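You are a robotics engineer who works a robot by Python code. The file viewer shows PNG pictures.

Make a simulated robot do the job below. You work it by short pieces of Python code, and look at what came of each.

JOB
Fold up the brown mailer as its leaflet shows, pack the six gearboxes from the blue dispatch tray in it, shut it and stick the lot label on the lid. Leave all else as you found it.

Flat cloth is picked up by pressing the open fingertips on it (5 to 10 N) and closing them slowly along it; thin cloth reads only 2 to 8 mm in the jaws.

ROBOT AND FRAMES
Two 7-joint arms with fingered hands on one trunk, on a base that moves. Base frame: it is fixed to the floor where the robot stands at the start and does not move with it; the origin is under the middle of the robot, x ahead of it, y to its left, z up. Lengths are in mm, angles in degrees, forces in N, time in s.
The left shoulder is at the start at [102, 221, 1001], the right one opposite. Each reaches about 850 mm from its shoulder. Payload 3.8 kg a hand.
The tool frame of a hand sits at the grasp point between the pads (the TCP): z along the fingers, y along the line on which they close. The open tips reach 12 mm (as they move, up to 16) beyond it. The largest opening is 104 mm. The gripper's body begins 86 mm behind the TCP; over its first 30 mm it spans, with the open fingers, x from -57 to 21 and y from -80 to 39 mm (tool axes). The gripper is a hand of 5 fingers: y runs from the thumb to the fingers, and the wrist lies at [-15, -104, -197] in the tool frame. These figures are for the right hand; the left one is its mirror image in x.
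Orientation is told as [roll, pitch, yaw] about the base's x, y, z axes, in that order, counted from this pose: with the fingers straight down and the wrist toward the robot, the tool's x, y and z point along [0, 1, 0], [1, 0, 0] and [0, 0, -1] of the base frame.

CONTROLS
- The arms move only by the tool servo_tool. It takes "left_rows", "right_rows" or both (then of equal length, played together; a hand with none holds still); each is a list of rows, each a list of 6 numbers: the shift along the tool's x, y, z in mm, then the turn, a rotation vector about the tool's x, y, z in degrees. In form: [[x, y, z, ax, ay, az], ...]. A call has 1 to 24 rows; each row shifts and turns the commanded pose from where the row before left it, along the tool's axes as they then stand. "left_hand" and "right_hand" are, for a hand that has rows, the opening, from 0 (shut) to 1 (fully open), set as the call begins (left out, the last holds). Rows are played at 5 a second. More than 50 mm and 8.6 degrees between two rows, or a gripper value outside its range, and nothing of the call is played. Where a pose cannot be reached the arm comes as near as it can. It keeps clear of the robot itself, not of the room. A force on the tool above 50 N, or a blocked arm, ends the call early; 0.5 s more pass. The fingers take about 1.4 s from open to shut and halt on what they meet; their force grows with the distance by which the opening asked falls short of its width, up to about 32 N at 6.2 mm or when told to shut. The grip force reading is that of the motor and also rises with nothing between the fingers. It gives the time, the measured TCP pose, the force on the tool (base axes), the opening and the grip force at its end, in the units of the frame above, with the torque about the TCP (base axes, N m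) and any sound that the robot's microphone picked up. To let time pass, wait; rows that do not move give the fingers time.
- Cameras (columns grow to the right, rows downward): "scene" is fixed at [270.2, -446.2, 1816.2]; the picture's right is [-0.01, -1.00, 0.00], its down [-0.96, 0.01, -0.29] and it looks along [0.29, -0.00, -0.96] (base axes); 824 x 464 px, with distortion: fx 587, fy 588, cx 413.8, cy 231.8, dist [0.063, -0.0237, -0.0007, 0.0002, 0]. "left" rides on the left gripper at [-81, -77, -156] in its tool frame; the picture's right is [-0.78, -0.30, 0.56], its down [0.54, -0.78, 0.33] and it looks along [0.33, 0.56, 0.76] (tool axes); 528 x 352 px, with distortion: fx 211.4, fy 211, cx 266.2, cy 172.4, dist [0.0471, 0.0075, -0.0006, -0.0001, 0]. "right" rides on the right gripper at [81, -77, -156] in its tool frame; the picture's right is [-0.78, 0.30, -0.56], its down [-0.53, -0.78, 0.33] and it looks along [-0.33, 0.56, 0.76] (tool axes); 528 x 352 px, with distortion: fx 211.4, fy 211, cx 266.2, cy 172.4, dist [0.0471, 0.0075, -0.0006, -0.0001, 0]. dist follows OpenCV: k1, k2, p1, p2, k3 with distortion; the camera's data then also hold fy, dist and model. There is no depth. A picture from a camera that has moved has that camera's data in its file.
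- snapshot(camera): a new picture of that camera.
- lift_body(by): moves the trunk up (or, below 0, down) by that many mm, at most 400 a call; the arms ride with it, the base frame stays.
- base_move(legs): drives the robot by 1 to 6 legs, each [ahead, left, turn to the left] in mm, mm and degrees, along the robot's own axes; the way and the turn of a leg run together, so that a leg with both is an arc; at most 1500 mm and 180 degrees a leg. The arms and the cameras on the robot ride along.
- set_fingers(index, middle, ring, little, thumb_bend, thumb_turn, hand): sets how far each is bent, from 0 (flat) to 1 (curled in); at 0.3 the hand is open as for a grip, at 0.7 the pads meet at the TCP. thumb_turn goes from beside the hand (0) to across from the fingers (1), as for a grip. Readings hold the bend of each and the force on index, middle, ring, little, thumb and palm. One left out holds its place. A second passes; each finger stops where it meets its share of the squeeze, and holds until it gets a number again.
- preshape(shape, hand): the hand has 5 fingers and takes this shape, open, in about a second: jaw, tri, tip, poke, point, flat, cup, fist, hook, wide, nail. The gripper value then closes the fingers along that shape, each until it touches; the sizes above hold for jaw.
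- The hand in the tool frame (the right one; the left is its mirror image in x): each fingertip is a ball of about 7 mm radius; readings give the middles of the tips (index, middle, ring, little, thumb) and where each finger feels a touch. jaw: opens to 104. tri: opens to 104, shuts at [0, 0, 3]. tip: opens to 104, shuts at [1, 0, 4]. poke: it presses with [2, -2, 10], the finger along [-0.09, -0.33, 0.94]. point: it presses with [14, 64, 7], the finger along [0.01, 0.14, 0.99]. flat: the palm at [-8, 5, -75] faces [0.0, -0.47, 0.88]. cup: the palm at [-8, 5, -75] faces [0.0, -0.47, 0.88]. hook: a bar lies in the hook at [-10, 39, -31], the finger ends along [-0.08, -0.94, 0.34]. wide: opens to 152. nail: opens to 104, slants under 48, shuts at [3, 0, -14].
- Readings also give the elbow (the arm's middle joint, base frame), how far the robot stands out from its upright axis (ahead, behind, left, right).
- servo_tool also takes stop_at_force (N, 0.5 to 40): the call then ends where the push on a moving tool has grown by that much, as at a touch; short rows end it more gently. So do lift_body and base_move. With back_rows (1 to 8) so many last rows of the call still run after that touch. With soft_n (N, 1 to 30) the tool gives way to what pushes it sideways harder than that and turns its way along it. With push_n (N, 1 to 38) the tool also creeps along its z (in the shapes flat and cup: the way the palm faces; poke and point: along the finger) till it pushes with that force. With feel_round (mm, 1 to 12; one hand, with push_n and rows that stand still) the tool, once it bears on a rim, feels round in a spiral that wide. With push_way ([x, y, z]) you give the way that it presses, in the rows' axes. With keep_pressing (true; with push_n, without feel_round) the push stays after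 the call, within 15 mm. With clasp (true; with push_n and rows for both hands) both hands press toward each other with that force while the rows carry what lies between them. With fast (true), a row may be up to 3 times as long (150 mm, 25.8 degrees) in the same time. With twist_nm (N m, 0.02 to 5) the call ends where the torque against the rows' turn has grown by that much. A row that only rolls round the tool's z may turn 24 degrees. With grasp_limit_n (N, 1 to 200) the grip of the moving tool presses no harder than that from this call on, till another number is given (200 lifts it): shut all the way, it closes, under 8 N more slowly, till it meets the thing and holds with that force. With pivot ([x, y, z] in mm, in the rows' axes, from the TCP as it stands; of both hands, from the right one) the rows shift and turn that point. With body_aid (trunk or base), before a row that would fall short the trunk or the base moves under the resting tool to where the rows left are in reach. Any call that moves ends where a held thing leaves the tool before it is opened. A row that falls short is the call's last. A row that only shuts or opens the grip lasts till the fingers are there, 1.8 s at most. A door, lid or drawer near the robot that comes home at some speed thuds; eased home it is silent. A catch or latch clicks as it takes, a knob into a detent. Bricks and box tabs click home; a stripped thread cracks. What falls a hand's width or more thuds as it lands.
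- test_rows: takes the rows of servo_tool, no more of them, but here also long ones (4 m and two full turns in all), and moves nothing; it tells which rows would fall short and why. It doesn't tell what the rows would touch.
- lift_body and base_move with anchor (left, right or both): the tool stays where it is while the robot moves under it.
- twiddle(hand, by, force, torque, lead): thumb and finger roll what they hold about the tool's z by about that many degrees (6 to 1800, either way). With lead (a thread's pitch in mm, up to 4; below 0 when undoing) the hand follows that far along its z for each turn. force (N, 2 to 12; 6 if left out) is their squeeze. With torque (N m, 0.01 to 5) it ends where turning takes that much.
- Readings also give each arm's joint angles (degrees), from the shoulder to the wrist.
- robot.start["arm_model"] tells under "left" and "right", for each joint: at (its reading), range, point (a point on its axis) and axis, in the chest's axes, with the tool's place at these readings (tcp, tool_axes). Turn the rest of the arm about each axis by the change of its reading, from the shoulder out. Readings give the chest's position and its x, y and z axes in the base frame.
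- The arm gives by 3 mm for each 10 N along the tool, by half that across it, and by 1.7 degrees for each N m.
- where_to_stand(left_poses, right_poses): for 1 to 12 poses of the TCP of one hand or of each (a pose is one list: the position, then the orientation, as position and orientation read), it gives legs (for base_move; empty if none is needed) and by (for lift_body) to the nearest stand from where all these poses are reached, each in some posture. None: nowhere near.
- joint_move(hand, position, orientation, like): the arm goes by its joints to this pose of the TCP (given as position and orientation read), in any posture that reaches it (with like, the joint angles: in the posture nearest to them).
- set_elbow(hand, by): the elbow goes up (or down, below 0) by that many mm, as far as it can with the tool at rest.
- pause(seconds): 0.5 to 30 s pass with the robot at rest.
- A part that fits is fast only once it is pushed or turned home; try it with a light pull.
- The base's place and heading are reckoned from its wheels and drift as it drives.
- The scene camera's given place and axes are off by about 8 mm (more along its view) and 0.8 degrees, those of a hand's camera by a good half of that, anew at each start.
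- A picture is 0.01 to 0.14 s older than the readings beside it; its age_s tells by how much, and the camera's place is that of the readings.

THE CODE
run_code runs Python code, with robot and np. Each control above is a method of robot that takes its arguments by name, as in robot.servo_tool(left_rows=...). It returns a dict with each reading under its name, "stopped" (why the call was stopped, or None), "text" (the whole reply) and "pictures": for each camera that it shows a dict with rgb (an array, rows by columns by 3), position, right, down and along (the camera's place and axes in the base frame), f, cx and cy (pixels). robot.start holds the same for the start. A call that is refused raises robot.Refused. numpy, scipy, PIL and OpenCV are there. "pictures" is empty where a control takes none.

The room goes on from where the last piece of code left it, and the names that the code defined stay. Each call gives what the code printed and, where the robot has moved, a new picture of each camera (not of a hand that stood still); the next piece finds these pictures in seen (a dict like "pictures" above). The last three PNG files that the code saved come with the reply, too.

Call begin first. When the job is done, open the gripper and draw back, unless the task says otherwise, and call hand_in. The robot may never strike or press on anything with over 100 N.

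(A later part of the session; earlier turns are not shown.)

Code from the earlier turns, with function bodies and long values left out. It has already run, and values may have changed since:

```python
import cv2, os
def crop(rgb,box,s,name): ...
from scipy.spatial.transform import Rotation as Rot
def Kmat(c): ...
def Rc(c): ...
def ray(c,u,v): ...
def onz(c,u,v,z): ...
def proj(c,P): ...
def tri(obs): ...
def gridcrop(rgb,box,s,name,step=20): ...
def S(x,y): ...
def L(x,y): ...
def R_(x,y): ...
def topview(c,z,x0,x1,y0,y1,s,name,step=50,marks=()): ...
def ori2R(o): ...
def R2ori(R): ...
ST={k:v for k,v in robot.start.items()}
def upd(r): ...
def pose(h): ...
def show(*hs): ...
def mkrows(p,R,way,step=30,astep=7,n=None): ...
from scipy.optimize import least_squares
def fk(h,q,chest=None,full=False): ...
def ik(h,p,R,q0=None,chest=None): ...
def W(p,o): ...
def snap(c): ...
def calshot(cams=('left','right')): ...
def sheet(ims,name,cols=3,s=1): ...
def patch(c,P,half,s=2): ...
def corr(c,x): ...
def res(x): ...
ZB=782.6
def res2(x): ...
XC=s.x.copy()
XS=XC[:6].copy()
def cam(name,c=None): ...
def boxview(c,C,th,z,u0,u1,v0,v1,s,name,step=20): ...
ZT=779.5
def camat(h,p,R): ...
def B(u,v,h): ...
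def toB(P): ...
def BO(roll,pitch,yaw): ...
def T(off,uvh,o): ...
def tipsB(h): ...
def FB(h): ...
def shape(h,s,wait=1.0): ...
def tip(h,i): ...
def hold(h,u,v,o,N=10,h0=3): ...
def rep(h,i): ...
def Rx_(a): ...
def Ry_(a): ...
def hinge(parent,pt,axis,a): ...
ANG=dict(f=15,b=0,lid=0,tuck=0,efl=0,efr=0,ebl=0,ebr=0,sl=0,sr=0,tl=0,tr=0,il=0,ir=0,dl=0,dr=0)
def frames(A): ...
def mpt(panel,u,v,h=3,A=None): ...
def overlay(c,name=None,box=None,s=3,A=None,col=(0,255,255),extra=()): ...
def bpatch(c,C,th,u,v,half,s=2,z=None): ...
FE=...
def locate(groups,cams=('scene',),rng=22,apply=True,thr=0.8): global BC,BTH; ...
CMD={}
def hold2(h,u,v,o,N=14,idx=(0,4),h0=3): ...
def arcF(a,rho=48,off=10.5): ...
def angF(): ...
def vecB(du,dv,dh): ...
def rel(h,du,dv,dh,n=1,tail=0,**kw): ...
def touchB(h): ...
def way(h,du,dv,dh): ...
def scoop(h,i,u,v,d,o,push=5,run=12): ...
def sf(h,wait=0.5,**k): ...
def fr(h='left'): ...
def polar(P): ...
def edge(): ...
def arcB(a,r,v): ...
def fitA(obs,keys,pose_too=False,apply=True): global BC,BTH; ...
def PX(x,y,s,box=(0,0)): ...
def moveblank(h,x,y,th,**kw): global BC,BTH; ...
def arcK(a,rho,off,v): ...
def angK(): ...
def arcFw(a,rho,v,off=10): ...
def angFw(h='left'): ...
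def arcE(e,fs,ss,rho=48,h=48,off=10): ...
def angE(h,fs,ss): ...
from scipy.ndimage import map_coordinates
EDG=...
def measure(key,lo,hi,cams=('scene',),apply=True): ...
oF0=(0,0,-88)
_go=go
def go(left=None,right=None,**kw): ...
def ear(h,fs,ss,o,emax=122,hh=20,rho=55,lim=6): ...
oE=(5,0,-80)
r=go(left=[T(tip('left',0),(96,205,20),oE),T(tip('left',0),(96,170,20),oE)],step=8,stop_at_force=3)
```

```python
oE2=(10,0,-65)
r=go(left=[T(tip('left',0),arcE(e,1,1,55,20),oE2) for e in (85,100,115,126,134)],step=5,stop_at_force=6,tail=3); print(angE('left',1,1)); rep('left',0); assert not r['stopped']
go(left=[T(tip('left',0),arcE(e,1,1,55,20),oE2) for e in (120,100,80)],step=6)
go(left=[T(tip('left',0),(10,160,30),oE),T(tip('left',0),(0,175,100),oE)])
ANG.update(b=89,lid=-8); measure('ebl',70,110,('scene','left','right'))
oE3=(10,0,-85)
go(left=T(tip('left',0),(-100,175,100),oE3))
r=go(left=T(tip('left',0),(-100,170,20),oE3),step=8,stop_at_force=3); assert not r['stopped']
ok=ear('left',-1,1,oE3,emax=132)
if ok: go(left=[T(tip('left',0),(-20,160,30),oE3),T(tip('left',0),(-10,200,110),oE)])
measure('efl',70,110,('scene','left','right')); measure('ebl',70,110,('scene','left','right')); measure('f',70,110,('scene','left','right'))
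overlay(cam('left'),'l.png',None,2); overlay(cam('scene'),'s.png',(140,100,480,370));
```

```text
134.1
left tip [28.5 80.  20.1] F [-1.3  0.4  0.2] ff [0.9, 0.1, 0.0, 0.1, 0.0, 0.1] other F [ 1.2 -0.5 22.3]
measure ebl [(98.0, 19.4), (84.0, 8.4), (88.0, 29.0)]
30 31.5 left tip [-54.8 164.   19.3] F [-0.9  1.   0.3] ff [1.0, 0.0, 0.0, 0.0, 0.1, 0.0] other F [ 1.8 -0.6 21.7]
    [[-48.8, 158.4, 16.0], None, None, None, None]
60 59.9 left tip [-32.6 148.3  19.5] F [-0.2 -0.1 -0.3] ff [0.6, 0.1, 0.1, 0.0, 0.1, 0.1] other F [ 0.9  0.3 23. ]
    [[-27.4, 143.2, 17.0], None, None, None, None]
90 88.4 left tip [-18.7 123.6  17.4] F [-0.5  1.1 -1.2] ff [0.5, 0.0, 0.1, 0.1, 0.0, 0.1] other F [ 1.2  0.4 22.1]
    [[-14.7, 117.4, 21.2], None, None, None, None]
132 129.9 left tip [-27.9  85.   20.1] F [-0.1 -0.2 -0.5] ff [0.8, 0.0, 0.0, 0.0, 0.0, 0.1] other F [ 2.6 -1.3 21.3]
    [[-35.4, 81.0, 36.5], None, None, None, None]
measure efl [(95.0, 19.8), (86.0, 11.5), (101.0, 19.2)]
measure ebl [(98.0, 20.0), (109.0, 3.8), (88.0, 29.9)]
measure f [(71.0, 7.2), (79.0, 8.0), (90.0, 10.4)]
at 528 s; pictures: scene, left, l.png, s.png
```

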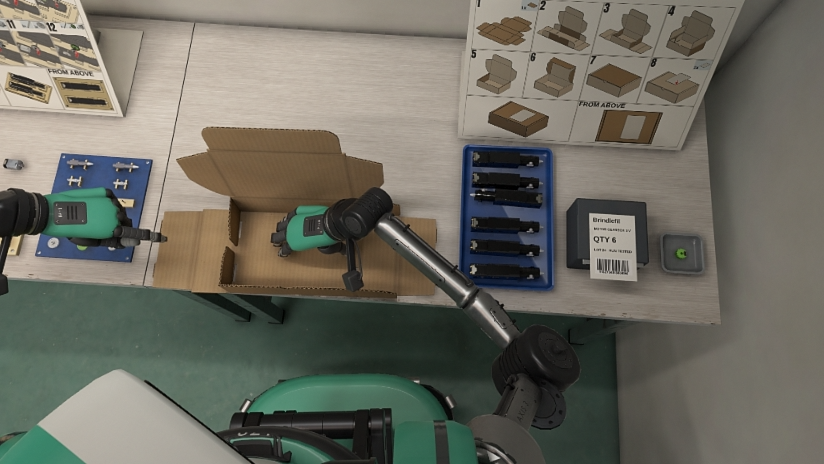

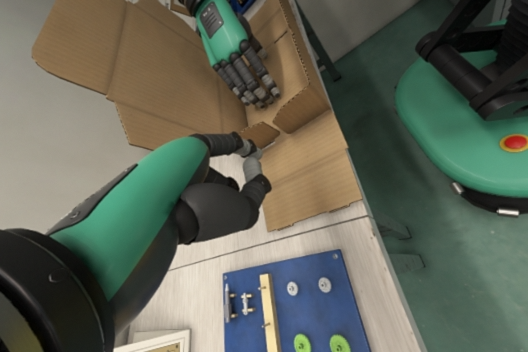

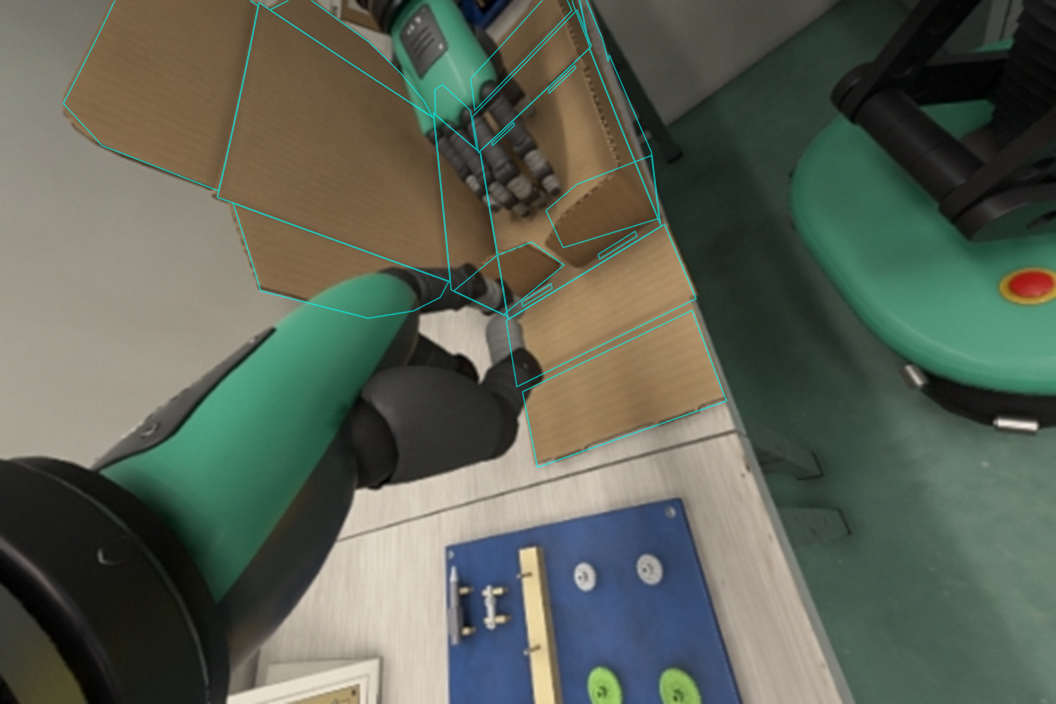

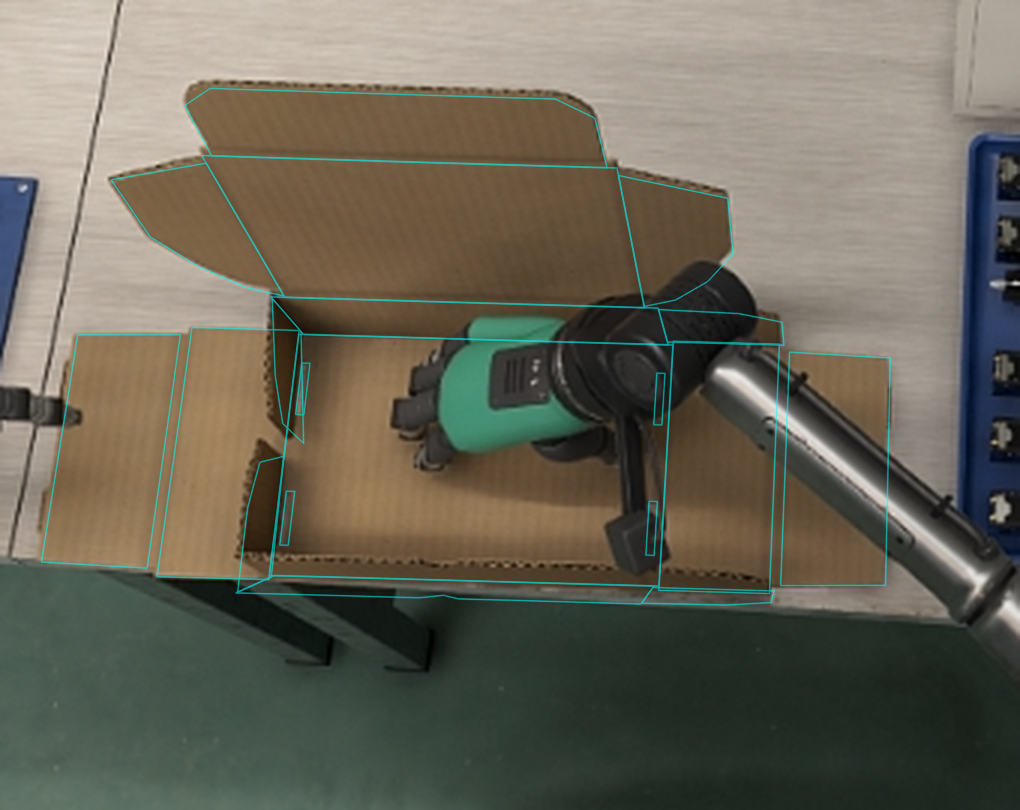

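```python
ANG.update(f=90,ebl=92,efl=93,b=89,lid=-9)
rel('right',0,0,20,4); CMD.pop('right',None)
go(right=[T([3,0,2],(-5,-45,110),(0,0,88)),T([3,0,2],(-10,-230,120),(0,0,80))])
shape('right','point',1.0); shape('left','jaw',1.0)
go(left=[T([-3,0,2],(-5,170,130),(0,0,-85)),T([-3,0,2],(-3,20,110),(0,-1.8,-88))])
locate(['slot','sr','sl'],cams=('scene','right'))
hold2('left',-3,20,(0,-1.8,-88),N=18)
locate(['slot','sr','sl'],cams=('scene','right'))
overlay(cam('right'),'r.png',None,2); overlay(cam('scene'),'s.png',(140,100,480,370));
```

```text
right point [[13.6, 62.4, 0.4], [-9.4, -7.2, -57.1], [-24.8, -10.1, -63.3], [-36.6, -10.5, -65.7], [17.8, 31.7, -27.0]]
left jaw [[-6.2, 58.9, 3.1], [10.8, 58.8, 4.4], [27.0, 58.8, 1.8], [42.8, 56.3, -18.3], [0.1, -59.4, 0.8]]
box [ 540.7 -232.8  782.5] -2.25 n 4 res [0.9 3.6 4.4 0.6]
STOPPED: stopped in row 6 (left hand): the force on the tool changed by as much as was asked; the commanded pose now lies on the row's line, as far along as the tool got
hold left [[ -2.7 -38.8  10.5]
 [ -1.1  80.1   9.5]] [-1.3  6.1 20.3] [0.0, 9.3, 0.1, 0.0, 9.8, 0.0]
box [ 539.4 -232.3  782.5] -1.74 n 4 res [0.3 3.1 2.9 0.6]
at 550 s; pictures: scene, right, left, r.png, s.png
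```

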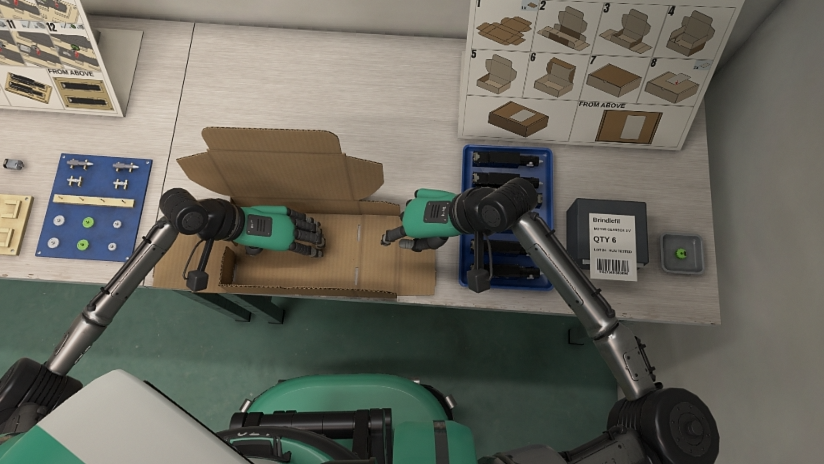

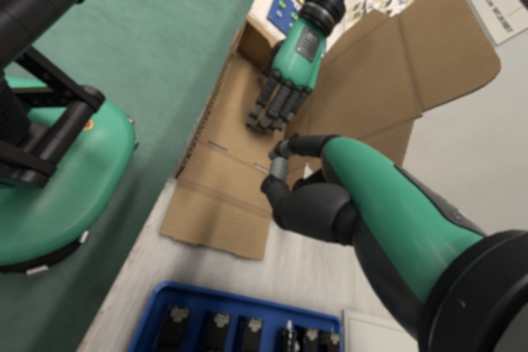

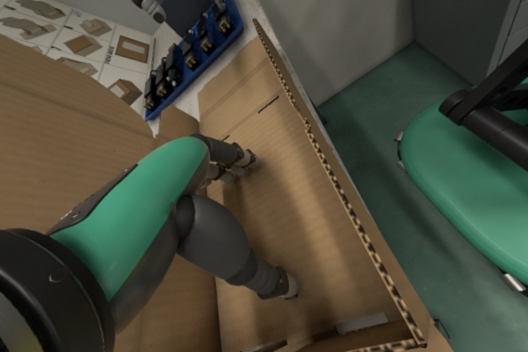

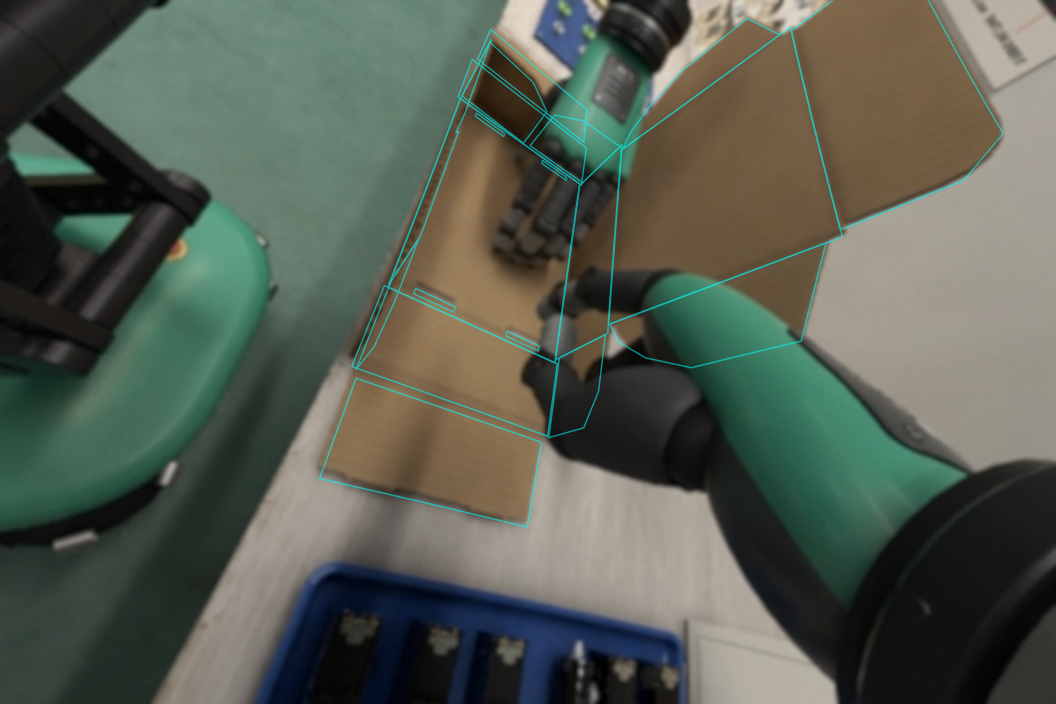

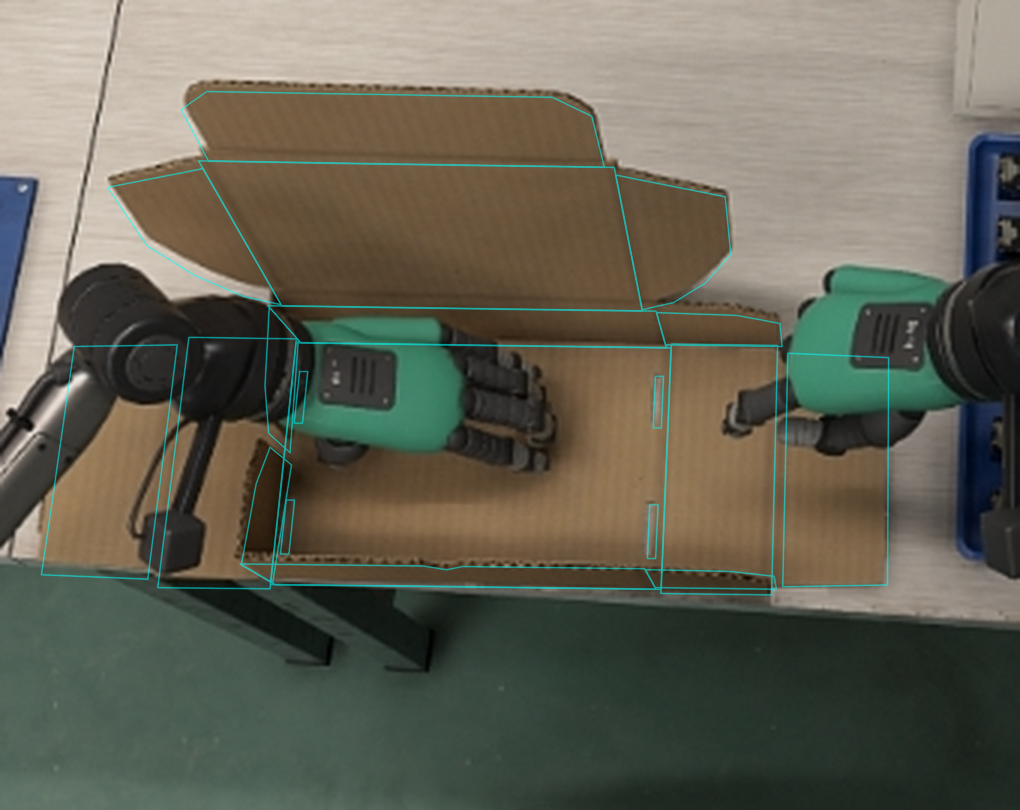

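```python
BC=np.array([542.5,-232.4,ZB]); BTH=-2.6
def mir(o): return (-o[0],o[1],-o[2])
h='right'
ws=[T(tip(h,0),(30,-215,100),mir(oE)),T(tip(h,0),(96,-212,60),mir(oE)),T(tip(h,0),(96,-203,21),mir(oE)),T(tip(h,0),(96,-170,20),mir(oE))]
go(right=ws+[T(tip(h,0),(-100,-172,20),mir(oE3))],test=True)
go(right=ws[:2]); r=go(right=ws[2:],step=8,stop_at_force=3); assert not r['stopped']
r=go(right=[T(tip(h,0),arcE(e,1,-1,55,20),mir(oE)) for e in (-8,5,15,30,45,60)],step=5,stop_at_force=6); rep(h,0); assert not r['stopped']
r=go(right=[T(tip(h,0),arcE(e,1,-1,55,20),mir(oE2)) for e in (72,85,100,115,126,132)],step=5,stop_at_force=6,tail=3); print(angE(h,1,-1)); rep(h,0); assert not r['stopped']
go(right=[T(tip(h,0),arcE(e,1,-1,55,20),mir(oE2)) for e in (120,100,80)],step=6)
go(right=[T(tip(h,0),(10,-160,30),mir(oE)),T(tip(h,0),(0,-175,100),mir(oE))])
go(right=T(tip(h,0),(-100,-175,100),mir(oE3)))
r=go(right=T(tip(h,0),(-100,-170,20),mir(oE3)),step=8,stop_at_force=3); assert not r['stopped']
ok=ear(h,-1,-1,mir(oE3),emax=131)
if ok: go(right=[T(tip(h,0),(-20,-160,30),mir(oE3)),T(tip(h,0),(-10,-200,110),mir(oE))])
ANG.update(ebr=91,efr=91)
overlay(cam('left'),'l.png',None,2); overlay(cam('scene'),'s.png',(140,100,480,370));
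```

```text
every row is in reach
right tip [  34.  -150.1   17.9] F [ 0.1 -0.8 -0.3] ff [0.9, 0.0, 0.1, 0.0, 0.1, 0.0] other F [-1.2  1.6 17.9]
131.5
right tip [ 28.7 -83.6  18.9] F [-0.4 -0.9  0.6] ff [0.9, 0.0, 0.1, 0.0, 0.1, 0.0] other F [-1.1  2.5 18.4]
30 30.1 right tip [ -56.6 -163.6   22. ] F [-0.  -1.3 -0.2] ff [1.0, 0.0, 0.1, 0.0, 0.0, 0.0] other F [-0.7  3.7 18.1]
    [[-51.9, -156.9, 18.1], None, None, None, None]
60 58.6 right tip [ -32.9 -149.5   18.2] F [-1.   0.5  0.4] ff [0.6, 0.0, 0.0, 0.1, 0.0, 0.0] other F [-0.4  2.6 17.2]
    [[-28.5, -143.1, 13.9], None, None, None, None]
90 89.4 right tip [ -20.7 -122.6   18.6] F [ 0.5 -1.2 -1. ] ff [0.5, 0.0, 0.1, 0.0, 0.1, 0.0] other F [-0.6  2.4 17.4]
    [[-17.6, -115.5, 21.9], None, None, None, None]
131 132.4 right tip [-27.8 -81.7  19.5] F [-0.2 -0.5  0. ] ff [0.8, 0.0, 0.0, 0.0, 0.1, 0.1] other F [-1.1  1.9 18.8]
    [[-35.0, -78.6, 35.3], None, None, None, None]
at 594 s; pictures: scene, right, l.png, s.png
```

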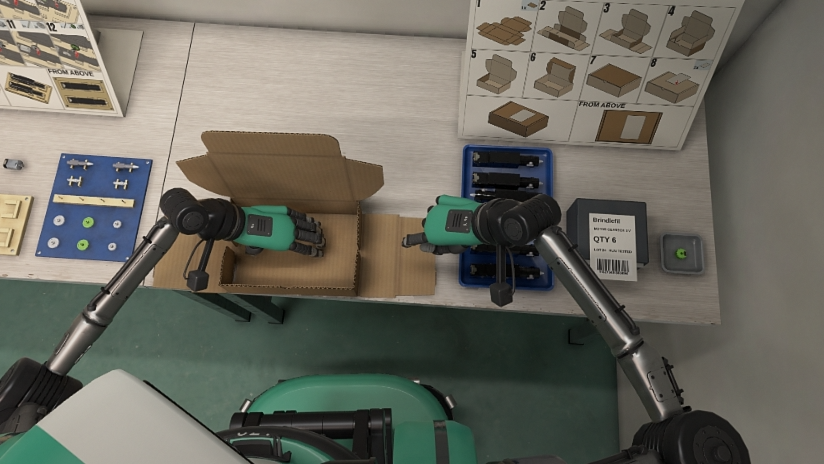

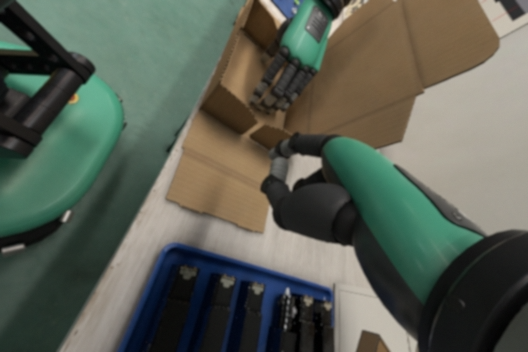

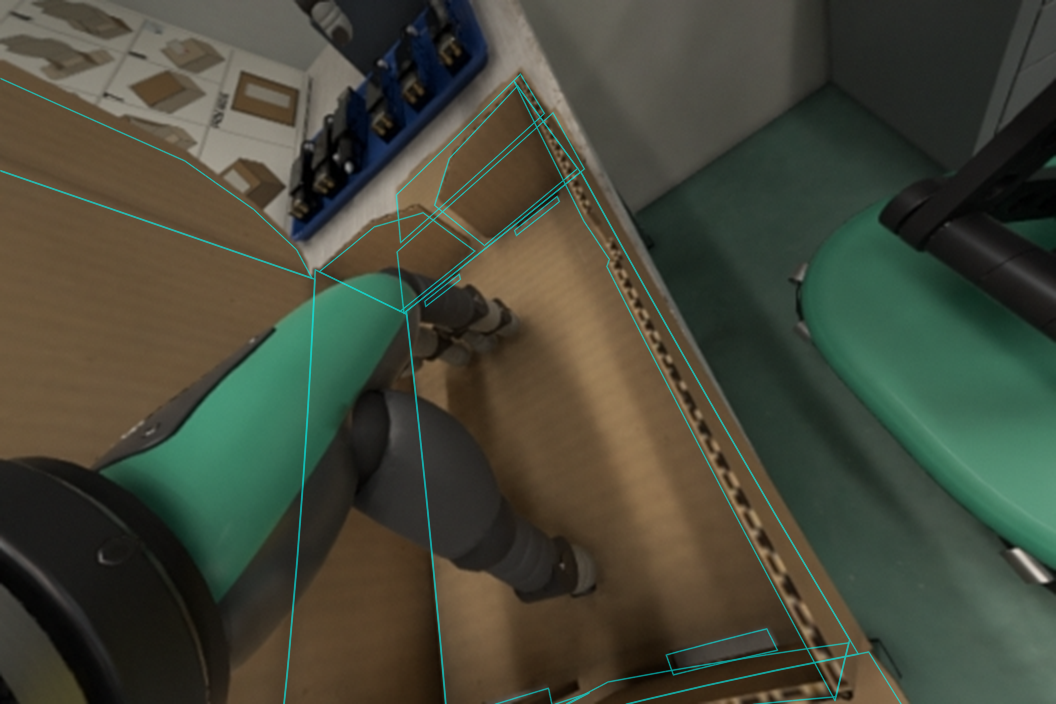

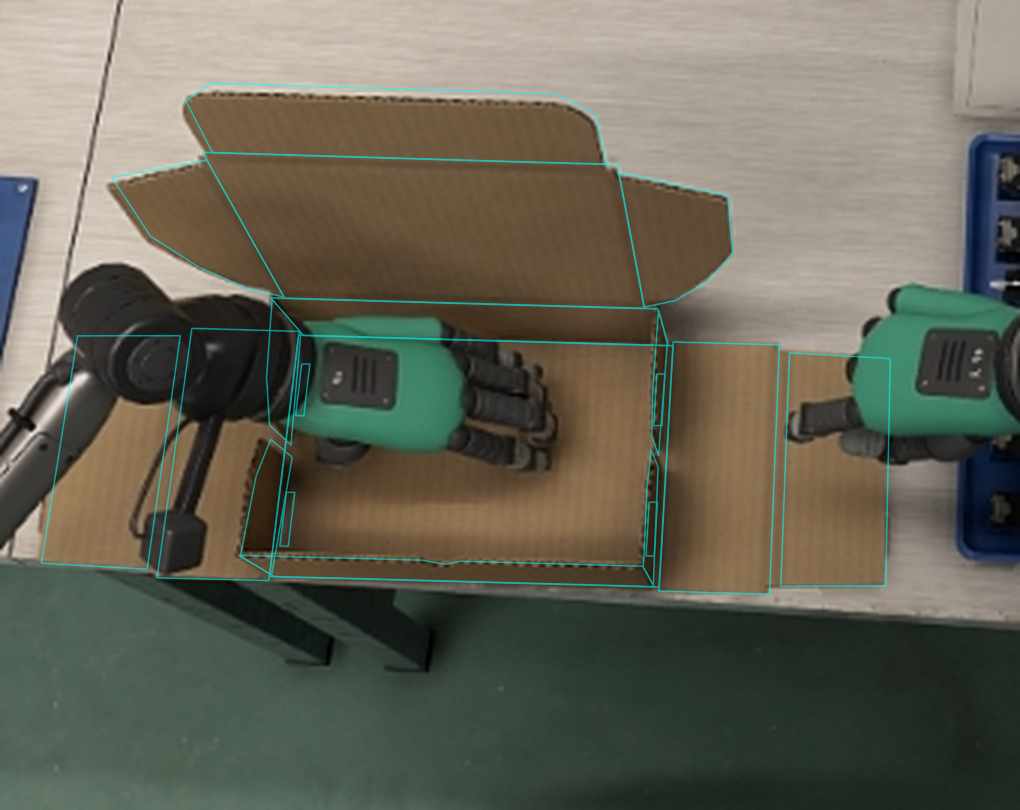

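```python
rel('left',0,0,20,4); CMD.pop('left',None)
go(left=T([0,0,0],(-3,20,110),(0,0,-88)),right=T(tip('right',0),(-40,-240,140),(0,0,60)))
w1=T([0,0,0],(-75.5,10,110),(0,0,-3)); w2=T([0,0,0],(-75.5,10,38),(0,0,-3))
go(left=[w1,w2,T([0,0,0],(-112,10,38),(0,0,-3))],test=True)
go(left=w1,left_hand=0.5)
r=go(left=w2,step=15,stop_at_force=5); assert not r['stopped']
upd(robot.servo_tool(left_rows=[[0]*6]*8,left_hand=0.0,grasp_limit_n=8)); fr('left')
FE['sl2']=[(71,251),(-71,251),(75,185)]; FE['sr2']=[(71,-251),(-71,-251),(75,-185)]
locate(['slot','sr','sl'],cams=('scene',))
moveblank('left',507,-230,-4)
locate(['slot','sr','sl'],cams=('scene',))
overlay(cam('scene'),'s.png',(140,100,480,370));
```

```text
every row is in reach
[[-6.8, 6.8, 4.3], [10.6, 5.7, 3.2], [27.3, 5.1, 1.1], [42.9, 4.1, -12.1], [0.4, -6.8, 2.9]] [0.7, 0.7, 0.71, 0.71, 0.7, 1.0] [5.0, 1.0, 1.3, 0.2, 7.5, 0.0] [ 0.3  0.2 -0.2] [[-7.5, 2.0, 3.7], [9.9, 0.2, 3.2], [27.1, -1.3, -0.4], None, [-0.2, -2.6, 2.6]]
box [ 540.4 -230.3  782.5] 0.01 n 2 res [0. 0.]
locate: too few [(71, -251, 78.5, -248.0, 0.9864123463630676)]
at 610 s; pictures: scene, right, left, s.png
```

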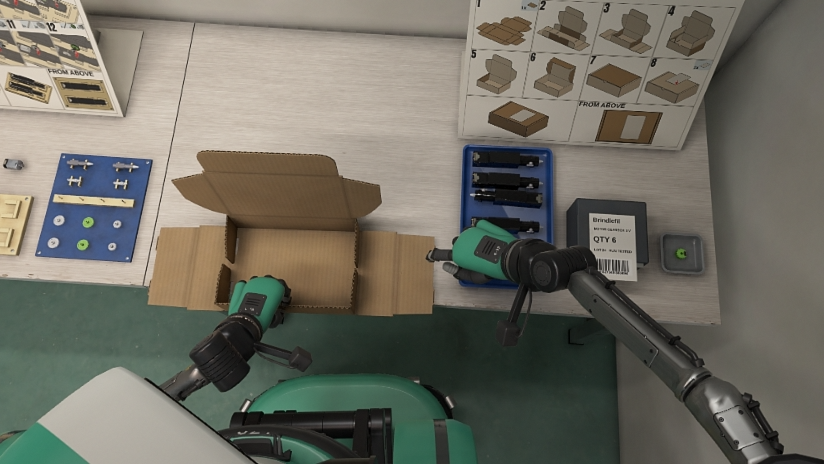

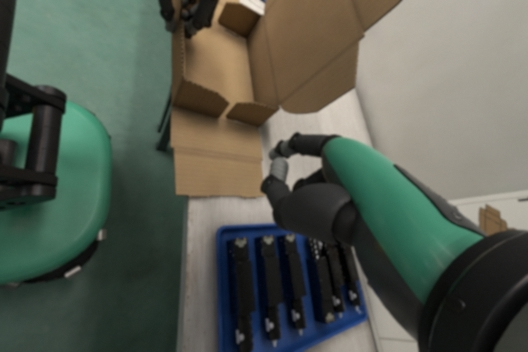

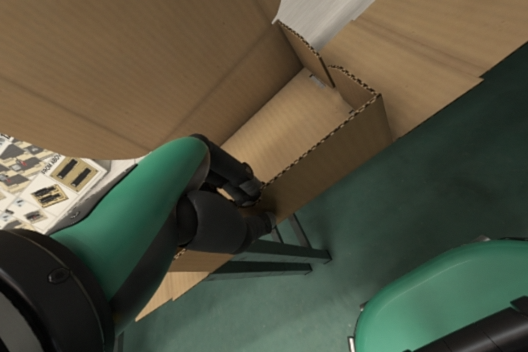

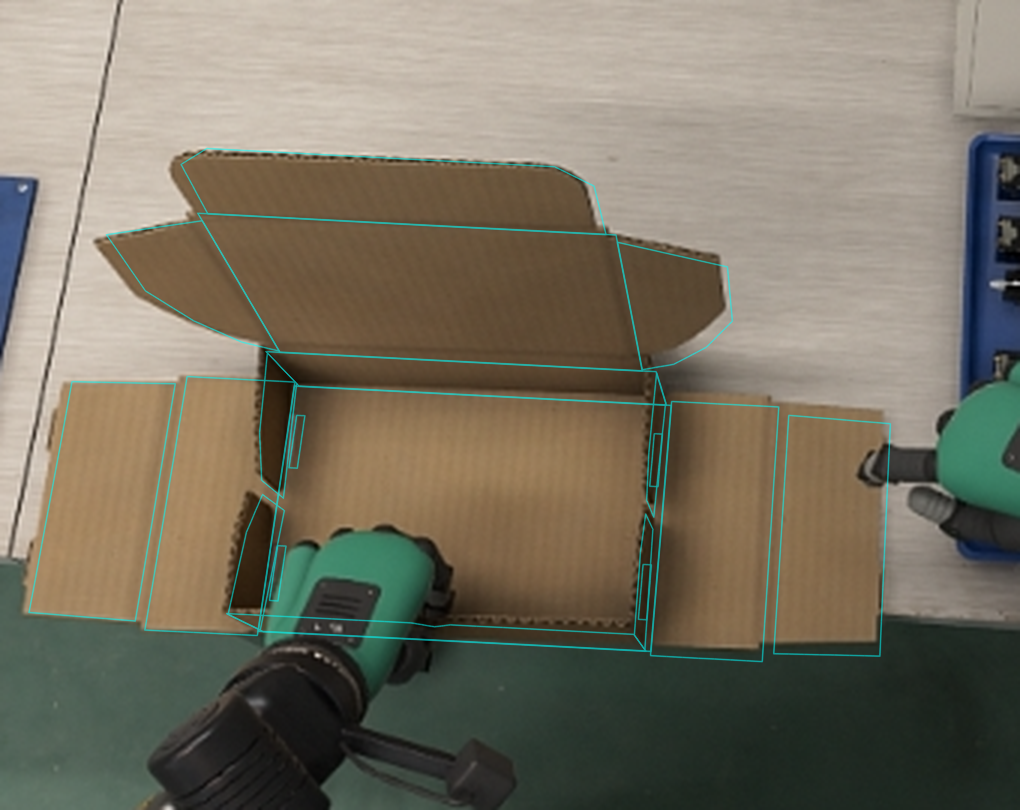

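```python
from scipy.optimize import minimize
def brown(c):
    r=c['rgb'].astype(np.float32)+3; return (r[...,0]-r[...,2])/r.sum(2)
def fitsil(edges,keys=(),cams=('scene',),pose_too=True,sig=(2.5,1.2,0.7),verbose=True):
    # edges: (panel,(u0,v0),(u1,v1))
    global BC,BTH
    pics=[cam(n) if isinstance(n,str) else n for n in cams]; bc,bt=BC.copy(),BTH
    x=np.r_[[0,0,0] if pose_too else [],[ANG[k] for k in keys]].astype(float); n0=3 if pose_too else 0
    pts=[(k,np.array([[*(np.array(a)+(np.array(b)-np.array(a))*t),1.5,1] for t in np.linspace(.06,.94,20)])) for k,a,b in edges]
    for sg in sig:
        Gs=[]
        for c in pics:
            g=cv2.GaussianBlur(np.clip(brown(c),0.05,0.16),(0,0),sg); Gs.append((cv2.Sobel(g,cv2.CV_32F,1,0),cv2.Sobel(g,cv2.CV_32F,0,1)))
        def f(x):
            F=frames({**ANG,**dict(zip(keys,x[n0:]))}); t=np.radians(bt+(x[2]*.3 if n0 else 0)); C=bc[:2]+(x[:2] if n0 else 0); tot=0
            for k,P in pts:
                Q=(P@F[k].T)[:,:3]; Wd=np.c_[C[0]+Q[:,0]*np.cos(t)-Q[:,1]*np.sin(t),C[1]+Q[:,0]*np.sin(t)+Q[:,1]*np.cos(t),ZT+Q[:,2]]
                for c,(gx,gy) in zip(pics,Gs):
                    uv=proj(c,Wd); d=uv[-1]-uv[0]; d/=np.linalg.norm(d)+1e-9
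                    tot+=np.abs(np.mean(map_coordinates(gx,uv.T[::-1],order=1)*d[1]-map_coordinates(gy,uv.T[::-1],order=1)*d[0]))
            return -tot
        sim=np.vstack([x,x+np.eye(len(x))*sg*1.5]); s=minimize(f,x,method='Nelder-Mead',options=dict(initial_simplex=sim,xatol=.05,fatol=1e-5,maxfev=400)); x=s.x
    if n0: BC=bc+[x[0],x[1],0]; BTH=bt+x[2]*.3
    ANG.update(zip(keys,map(float,x[n0:])))
    if verbose: print('box',BC,round(BTH,2),{k:round(ANG[k],1) for k in keys},'score',round(-s.fun/len(edges),3))
def flapE(k):
    s=1 if k=='l' else -1
    return [('i'+k,(-73,190*s),(-71,251*s)),('i'+k,(73,190*s),(71,251*s)),('i'+k,(-22,251*s),(22,251*s)),('s'+k,(-78,125*s),(-78,182*s)),('s'+k,(78,135*s),(78,182*s))]
fitsil(flapE('l')+flapE('r'))
moveblank('left',505,-230,-4.5)
upd(robot.servo_tool(left_rows=[[0]*6]*6,left_hand=0.5))
rel('left',0,0,75,4)
go(left=T([-3,0,2],(-3,40,120),(0,-1.8,-88)),left_hand=0.62,grasp_limit_n=200)
fitsil(flapE('l')+flapE('r'))
print(ST['left_fingertips'])
overlay(cam('scene'),'s.png',(140,100,480,370));
EP1=np.array([473.6,-16.4,ZT]); EP2=np.array([439,-506,ZT])
def edgeu(v):
    a,b=toB(EP1),toB(EP2); return a[0]+(b[0]-a[0])*(v-a[1])/(b[1]-a[1])
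print(edgeu(240),edgeu(0),edgeu(-240))
```

```text
box [ 510.7 -226.3  782.6] -3.05 {} score 0.254
TXT: left hand out of reach, approached as far as the arm can: row 4 (row 4: joint 4 at its end (1 is at the shoulder); short by 20.0 mm and 0.0 degrees)
box [ 505.3 -228.4  782.6] -3.15 {} score 0.187
[[-6.0, 38.9, 4.6], [10.5, 39.0, 4.0], [26.8, 40.4, 0.3], [41.4, 38.7, -11.2], [0.5, -40.8, 2.7]]
-42.83417813217993 -46.577208596129545 -50.32023906007916
at 618 s; pictures: scene, left, s.png
```

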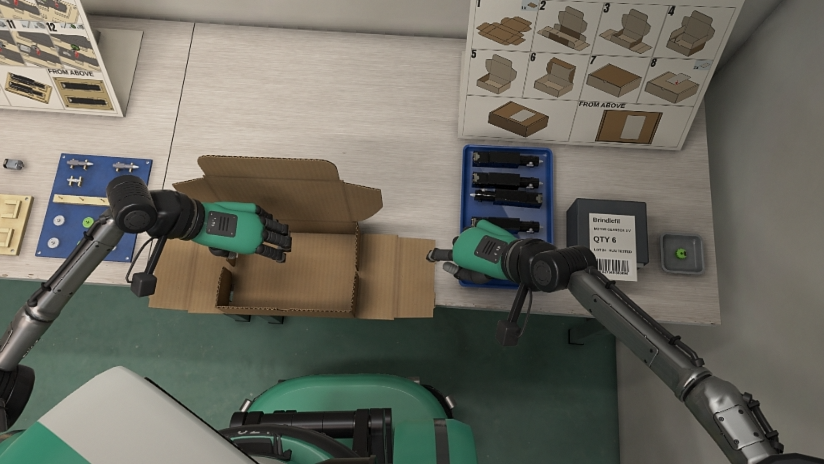

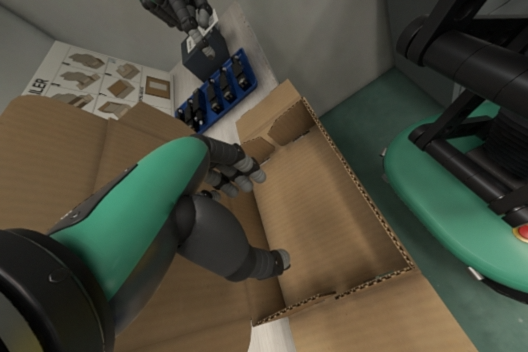

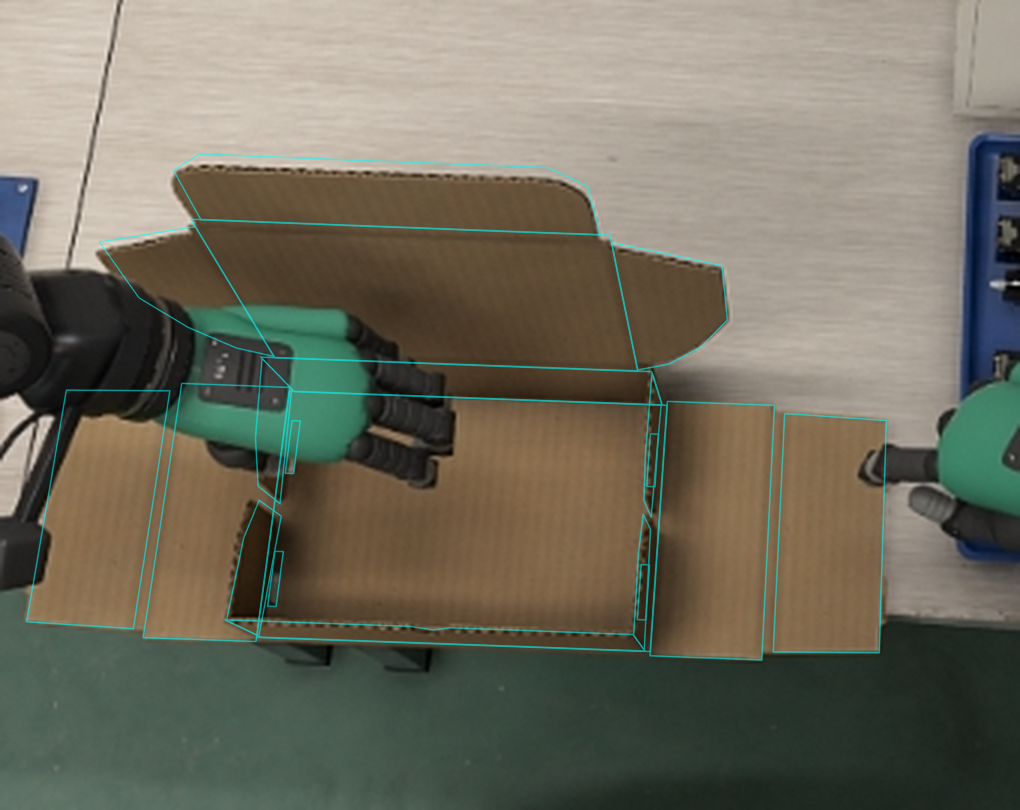

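```python
hold2('left',0,45,(0,-1.8,-88),N=18)
def thumbhook(h):
    shape(h,'nail',0.5); upd(robot.servo_tool(**{h+'_rows':[[0]*6]*6,h+'_hand':0.40}))
    sf(h,index=0,middle=0,ring=0,little=0,wait=3); print(ST[h+'_fingertips'])
thumbhook('right')
oT=(0,-15,12)
def arcS(c,ss,u,R=121,off=10.5):
    c=np.radians(c); return (u,ss*(116+R*np.cos(c)+off*np.sin(c)),1.5+R*np.sin(c)-off*np.cos(c))
h='right'
ws=[T(tip(h,4),(-95,-238,70),oT),T(tip(h,4),(-92,-238,-11),oT),T(tip(h,4),(-61,-238,-11),oT)]+[T(tip(h,4),arcS(c,-1,-55,116),oT) for c in (30,60,95)]
go(right=ws,test=True)
for w in ws: print(ik(h,*w)[:2])
```

```text
STOPPED: stopped in row 6 (left hand): the force on the tool changed by as much as was asked; the commanded pose now lies on the row's line, as far along as the tool got
hold left [[-0.5  5.2 12. ]
 [ 1.  84.6 13.8]] [-2.1  0.7 17.3] [0.1, 2.1, 0.1, 0.1, 15.3, 0.1]
right nail [[0.8, 57.3, 2.1], [-8.5, -3.9, -47.1], [-25.5, -6.7, -56.7], [-35.9, -9.2, -61.7], [0.2, -59.7, 1.2]]
[[12.2, 95.6, -23.9], [-10.6, 106.2, -19.2], [-31.8, 93.0, -19.8], [-53.5, 75.1, -36.3], [0.9, -29.3, -15.3]]
right hand would fall short: row 1, 2, 3, 4, 6, 7 (row 1: joint 4 at its end (1 is at the shoulder); short by 6.0 mm and 3.0 degrees; the last pose is in reach with the trunk moved by 50.0 mm; with body_aid the robot looks for a place from which the rows are in reach)
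(array([-39.5,  79.5, -10.4, 143.5, 154.3,  42.8, -89.5]), np.float64(27.648092589859857))
(array([ -2.4,  75. , -54.2, 136. , 149.3,  50.9, -87.7]), np.float64(0.0030117715011698347))
(array([  4.2,  73. , -55.2, 132.8, 155.8,  48.8, -91.6]), np.float64(0.0031860727914797497))
(array([ 100. ,   71.1, -146.5,  142.5,  163.5,   60.6,  -72.8]), np.float64(0.5418062911751906))
(array([-65.5, 125.2,  22.4, 143.5, 163.5,  64.8, -56.5]), np.float64(23.29769558355701))
(array([-65.5, 139.9,  25.6, 143.5, 163.5,  70.8, -45.5]), np.float64(23.852998071227187))
at 631 s; pictures: scene, right, left
```

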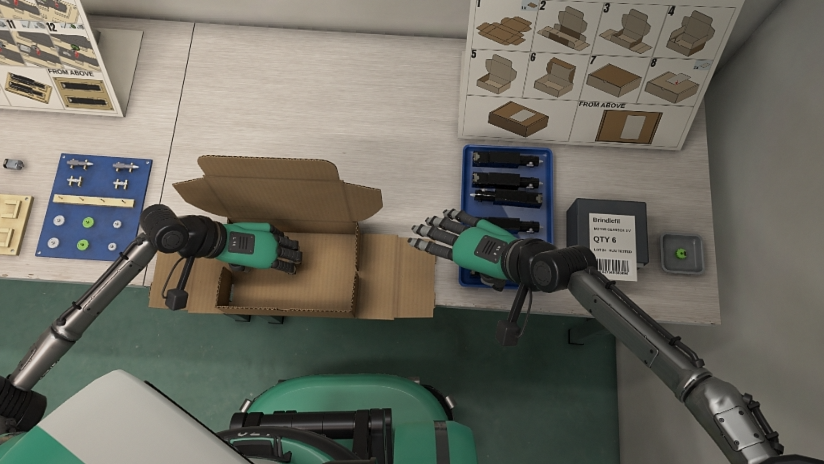

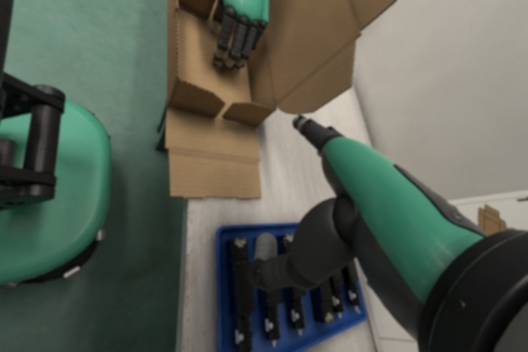

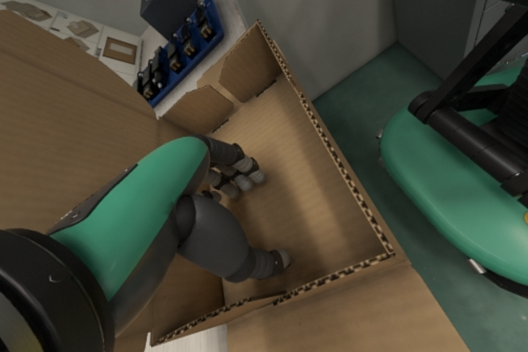

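```python
rel('left',0,0,20,4); CMD.pop('left',None)
VL=T([0,0,0],(0,190,150),(0,0,-60)); VR=pose('right')
go(left=[T([0,0,0],(0,45,110),(0,0,-88)),VL],tail=2)
def drift(pre,post,z=ZT):
    # matched table points: pre (old frame) vs post (new frame)
    sift=cv2.SIFT_create(contrastThreshold=0.01); A=[];Bq=[]
    for c0,c1 in zip(pre,post):
        g0=cv2.resize(cv2.cvtColor(c0['rgb'],cv2.COLOR_RGB2GRAY),None,fx=2,fy=2,interpolation=cv2.INTER_CUBIC); g1=cv2.resize(cv2.cvtColor(c1['rgb'],cv2.COLOR_RGB2GRAY),None,fx=2,fy=2,interpolation=cv2.INTER_CUBIC)
        k0,d0=sift.detectAndCompute(g0,None); k1,d1=sift.detectAndCompute(g1,None)
        for m,n in cv2.BFMatcher().knnMatch(d0,d1,k=2):
            if m.distance<0.7*n.distance:
                a=(np.array(k0[m.queryIdx].pt)+.5)/2-.5; b=(np.array(k1[m.trainIdx].pt)+.5)/2-.5
                if (c0['isleft'] and a[0]<310 and a[1]>120 and a[1]>a[0]*0-0 and a[1]<352 and not(a[0]>130 and a[1]>300)) or ((not c0['isleft']) and a[0]>220 and a[1]>100): continue
                Pa,Pb=onz(c0,*a,z),onz(c1,*b,z)
                if 480<Pa[0]<950 and -950<Pa[1]<300 and np.linalg.norm(Pa-Pb)<25: A.append(Pa[:2]);Bq.append(Pb[:2])
    A,Bq=np.array(A),np.array(Bq); c=np.array([550,-300.])
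    def f(x):
        t=np.radians(x[2]); Rm=np.array([[np.cos(t),-np.sin(t)],[np.sin(t),np.cos(t)]]); return ((A-c)@Rm.T+c+x[:2]-Bq).ravel()
    s=least_squares(f,[0,0,0],loss='cauchy',f_scale=1.); print('drift',s.x.round(2).tolist(),len(A),np.median(abs(s.fun))); return s.x,c
def two(): 
    a=cam('left'); a['isleft']=True; b=cam('right'); b['isleft']=False; return [a,b]
pre=two(); show()
r=upd(robot.base_move(legs=[[-100,0,0]],anchor='both')); CMD.clear(); print(ST['robot x, y, heading'])
go(left=VL,right=VR,tail=2); show()
post=two(); dx,dc=drift(pre,post)
```

```text
left p [516.6 -40.5 928.9] o [ -0.2  -0.3 -63.5] F [ 0.1 -0.1 -0.4] w 64.3 ff [0.0, 0.0, 0.1, 0.0, 0.1, 0.1] q [14, 67, -10, 125, 88, -69, -29]
right p [ 471.7 -530.2  917.8] o [ 0.3 -0.2 57.5] F [ 0.6 -0.5  0.6] w 111.1 ff [0.1, 0.0, 0.0, 0.0, 0.1, 0.0] q [14, 110, -30, 130, 123, -30, -48]
[21.2, -258.7, -0.4]
left p [514.3 -39.  929.9] o [  0.1   0.1 -63. ] F [ 1.2  0.4 -0.6] w 64.3 ff [0.0, 0.0, 0.1, 0.1, 0.0, 0.0] q [38, 50, -24, 103, 80, -79, -34]
right p [ 471.  -530.1  918.9] o [ 0.4 -0.2 57.4] F [-0.5 -0.7  1. ] w 111.1 ff [0.0, 0.0, 0.1, 0.0, 0.0, 0.0] q [-36, 110, 23, 110, 126, -36, -47]
drift [2.83, -0.98, -0.08] 128 1.0234063870794898
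at 642 s; pictures: scene, left
```

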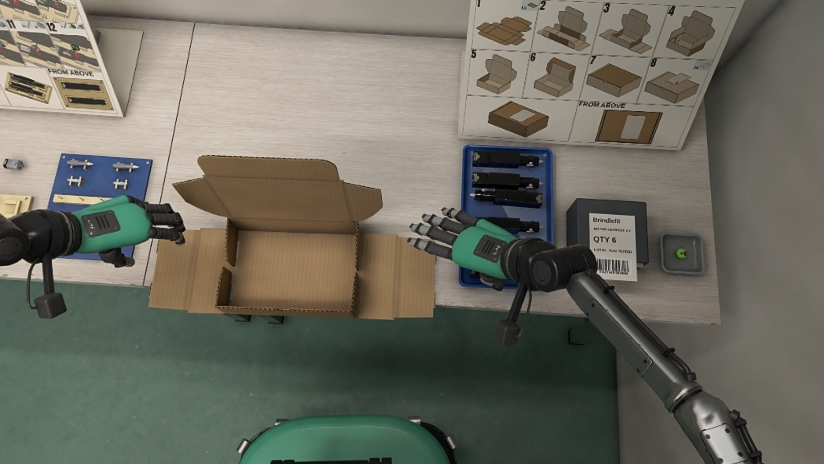

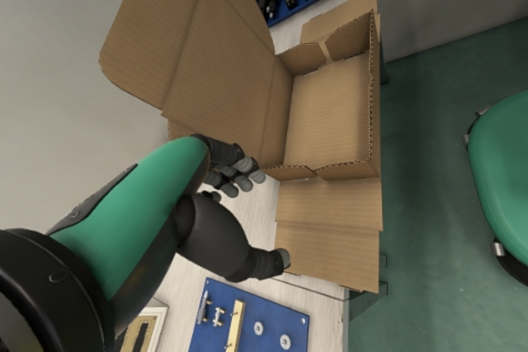

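```python
DR=np.eye(4)
def adddrift(x,c):
    global DR,BC,BTH,EP1,EP2
    M=np.eye(4); M[:3,:3]=Rot.from_euler('z',x[2],degrees=True).as_matrix(); c3=np.array([*c,0]); M[:3,3]=c3-M[:3,:3]@c3+[x[0],x[1],0]
    DR=M@DR; tr=lambda P:M[:3,:3]@P+M[:3,3]
    BC=tr(BC); BTH+=x[2]; EP1=tr(EP1); EP2=tr(EP2)
def cam(name,c=None):
    c=c or snap(name); c=corr(c,{'scene':XS,'left':XC[6:12],'right':XC[12:18]}[name])
    if name=='scene':
        c['position']=DR[:3,:3]@c['position']+DR[:3,3]
        for k in('right','down','along'): c[k]=DR[:3,:3]@c[k]
    return c
adddrift(dx,dc)
fitsil(flapE('l')+flapE('r'),cams=('left',)); fitsil(flapE('l')+flapE('r'),cams=('right',)); fitsil(flapE('l')+flapE('r'))
go(left=T([0,0,2],(0,45,110),(0,-0.5,-88)))
hold2('left',0,45,(0,-0.5,-88),N=18)
h='right'
ws=[T(tip(h,4),(-95,-238,70),oT),T(tip(h,4),(-92,-238,-11),oT),T(tip(h,4),(-61,-238,-11),oT)]+[T(tip(h,4),arcS(c,-1,-55,116),oT) for c in (30,60,95)]
go(right=ws,test=True)
for w in ws: print(ik(h,*w,q0=[10,50,-40,120,20,-70,50])[:2])
```

```text
box [ 505.3 -233.   782.6] -3.57 {} score 0.15
box [ 504.8 -226.8  782.6] -3.38 {} score 0.103
box [ 508.3 -229.1  782.6] -3.22 {} score 0.221
STOPPED: stopped in row 6 (left hand): the force on the tool changed by as much as was asked; the commanded pose now lies on the row's line, as far along as the tool got
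hold left [[-2.1  2.9  9.8]
 [ 0.8 83.9 11.5]] [-2.2  1.4 17.6] [0.7, 6.6, 0.0, 0.1, 10.4, 0.0]
right hand would fall short: row 3, 4 (row 3: joint 1, 2 at its end (1 is at the shoulder); short by 8.0 mm and 0.0 degrees; another posture of the arm reaches the last pose; with body_aid the robot looks for a place from which the rows are in reach)
(array([ -1.7,  64.8, -27.2, 135.9,   4.9, -52.1,  59.4]), np.float64(0.0017275235489955132))
(array([ -4.3,  55.2, -31.8, 123.4,  -6.1, -43.2,  58.9]), np.float64(0.0012868017705539212))
(array([  2.2,  52.7, -33.6, 118.6,  -1.1, -42.8,  54.6]), np.float64(0.0008879920133518448))
(array([  7.9,  55. , -33.1, 126.5,   6.4, -52.3,  52.1]), np.float64(0.0006029493575410004))
(array([ 15.6,  49.7, -36. , 131.2,   8.5, -64.2,  49.7]), np.float64(0.0002209473243270251))
(array([ 24.5,  36.9, -44.1, 129.4,   3.2, -75.7,  48.7]), np.float64(0.0006321045026541653))
at 648 s; pictures: scene, left
```

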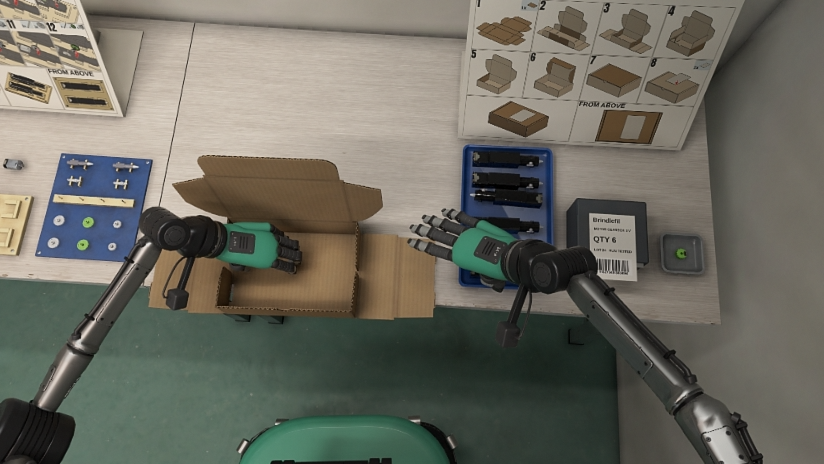

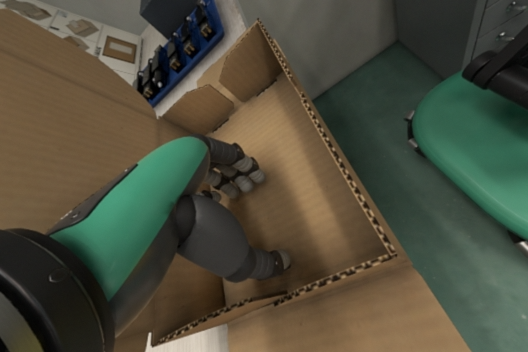

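```python
print(ST['right_elbow'])
r=upd(robot.set_elbow(hand='right',by=-130)); CMD.pop('right',None); show('right'); print(ST['right_elbow'])
go(right=ws,test=True)
```

```text
[150.9, -750.2, 1245.4]
right p [ 469.9 -530.4  922.2] o [ 0.1 -0.3 57.5] F [0.6 1.1 2.8] w 111.1 ff [0.1, 0.1, 0.1, 0.0, 0.1, 0.0] q [-53, 102, 45, 111, 115, -43, -40]
[138.9, -756.3, 1205.1]
right hand would fall short: row 3, 4 (row 3: joint 1, 2 at its end (1 is at the shoulder); short by 11.0 mm and 0.0 degrees; another posture of the arm reaches the last pose; with body_aid the robot looks for a place from which the rows are in reach)
at 650 s; pictures: scene, right
```

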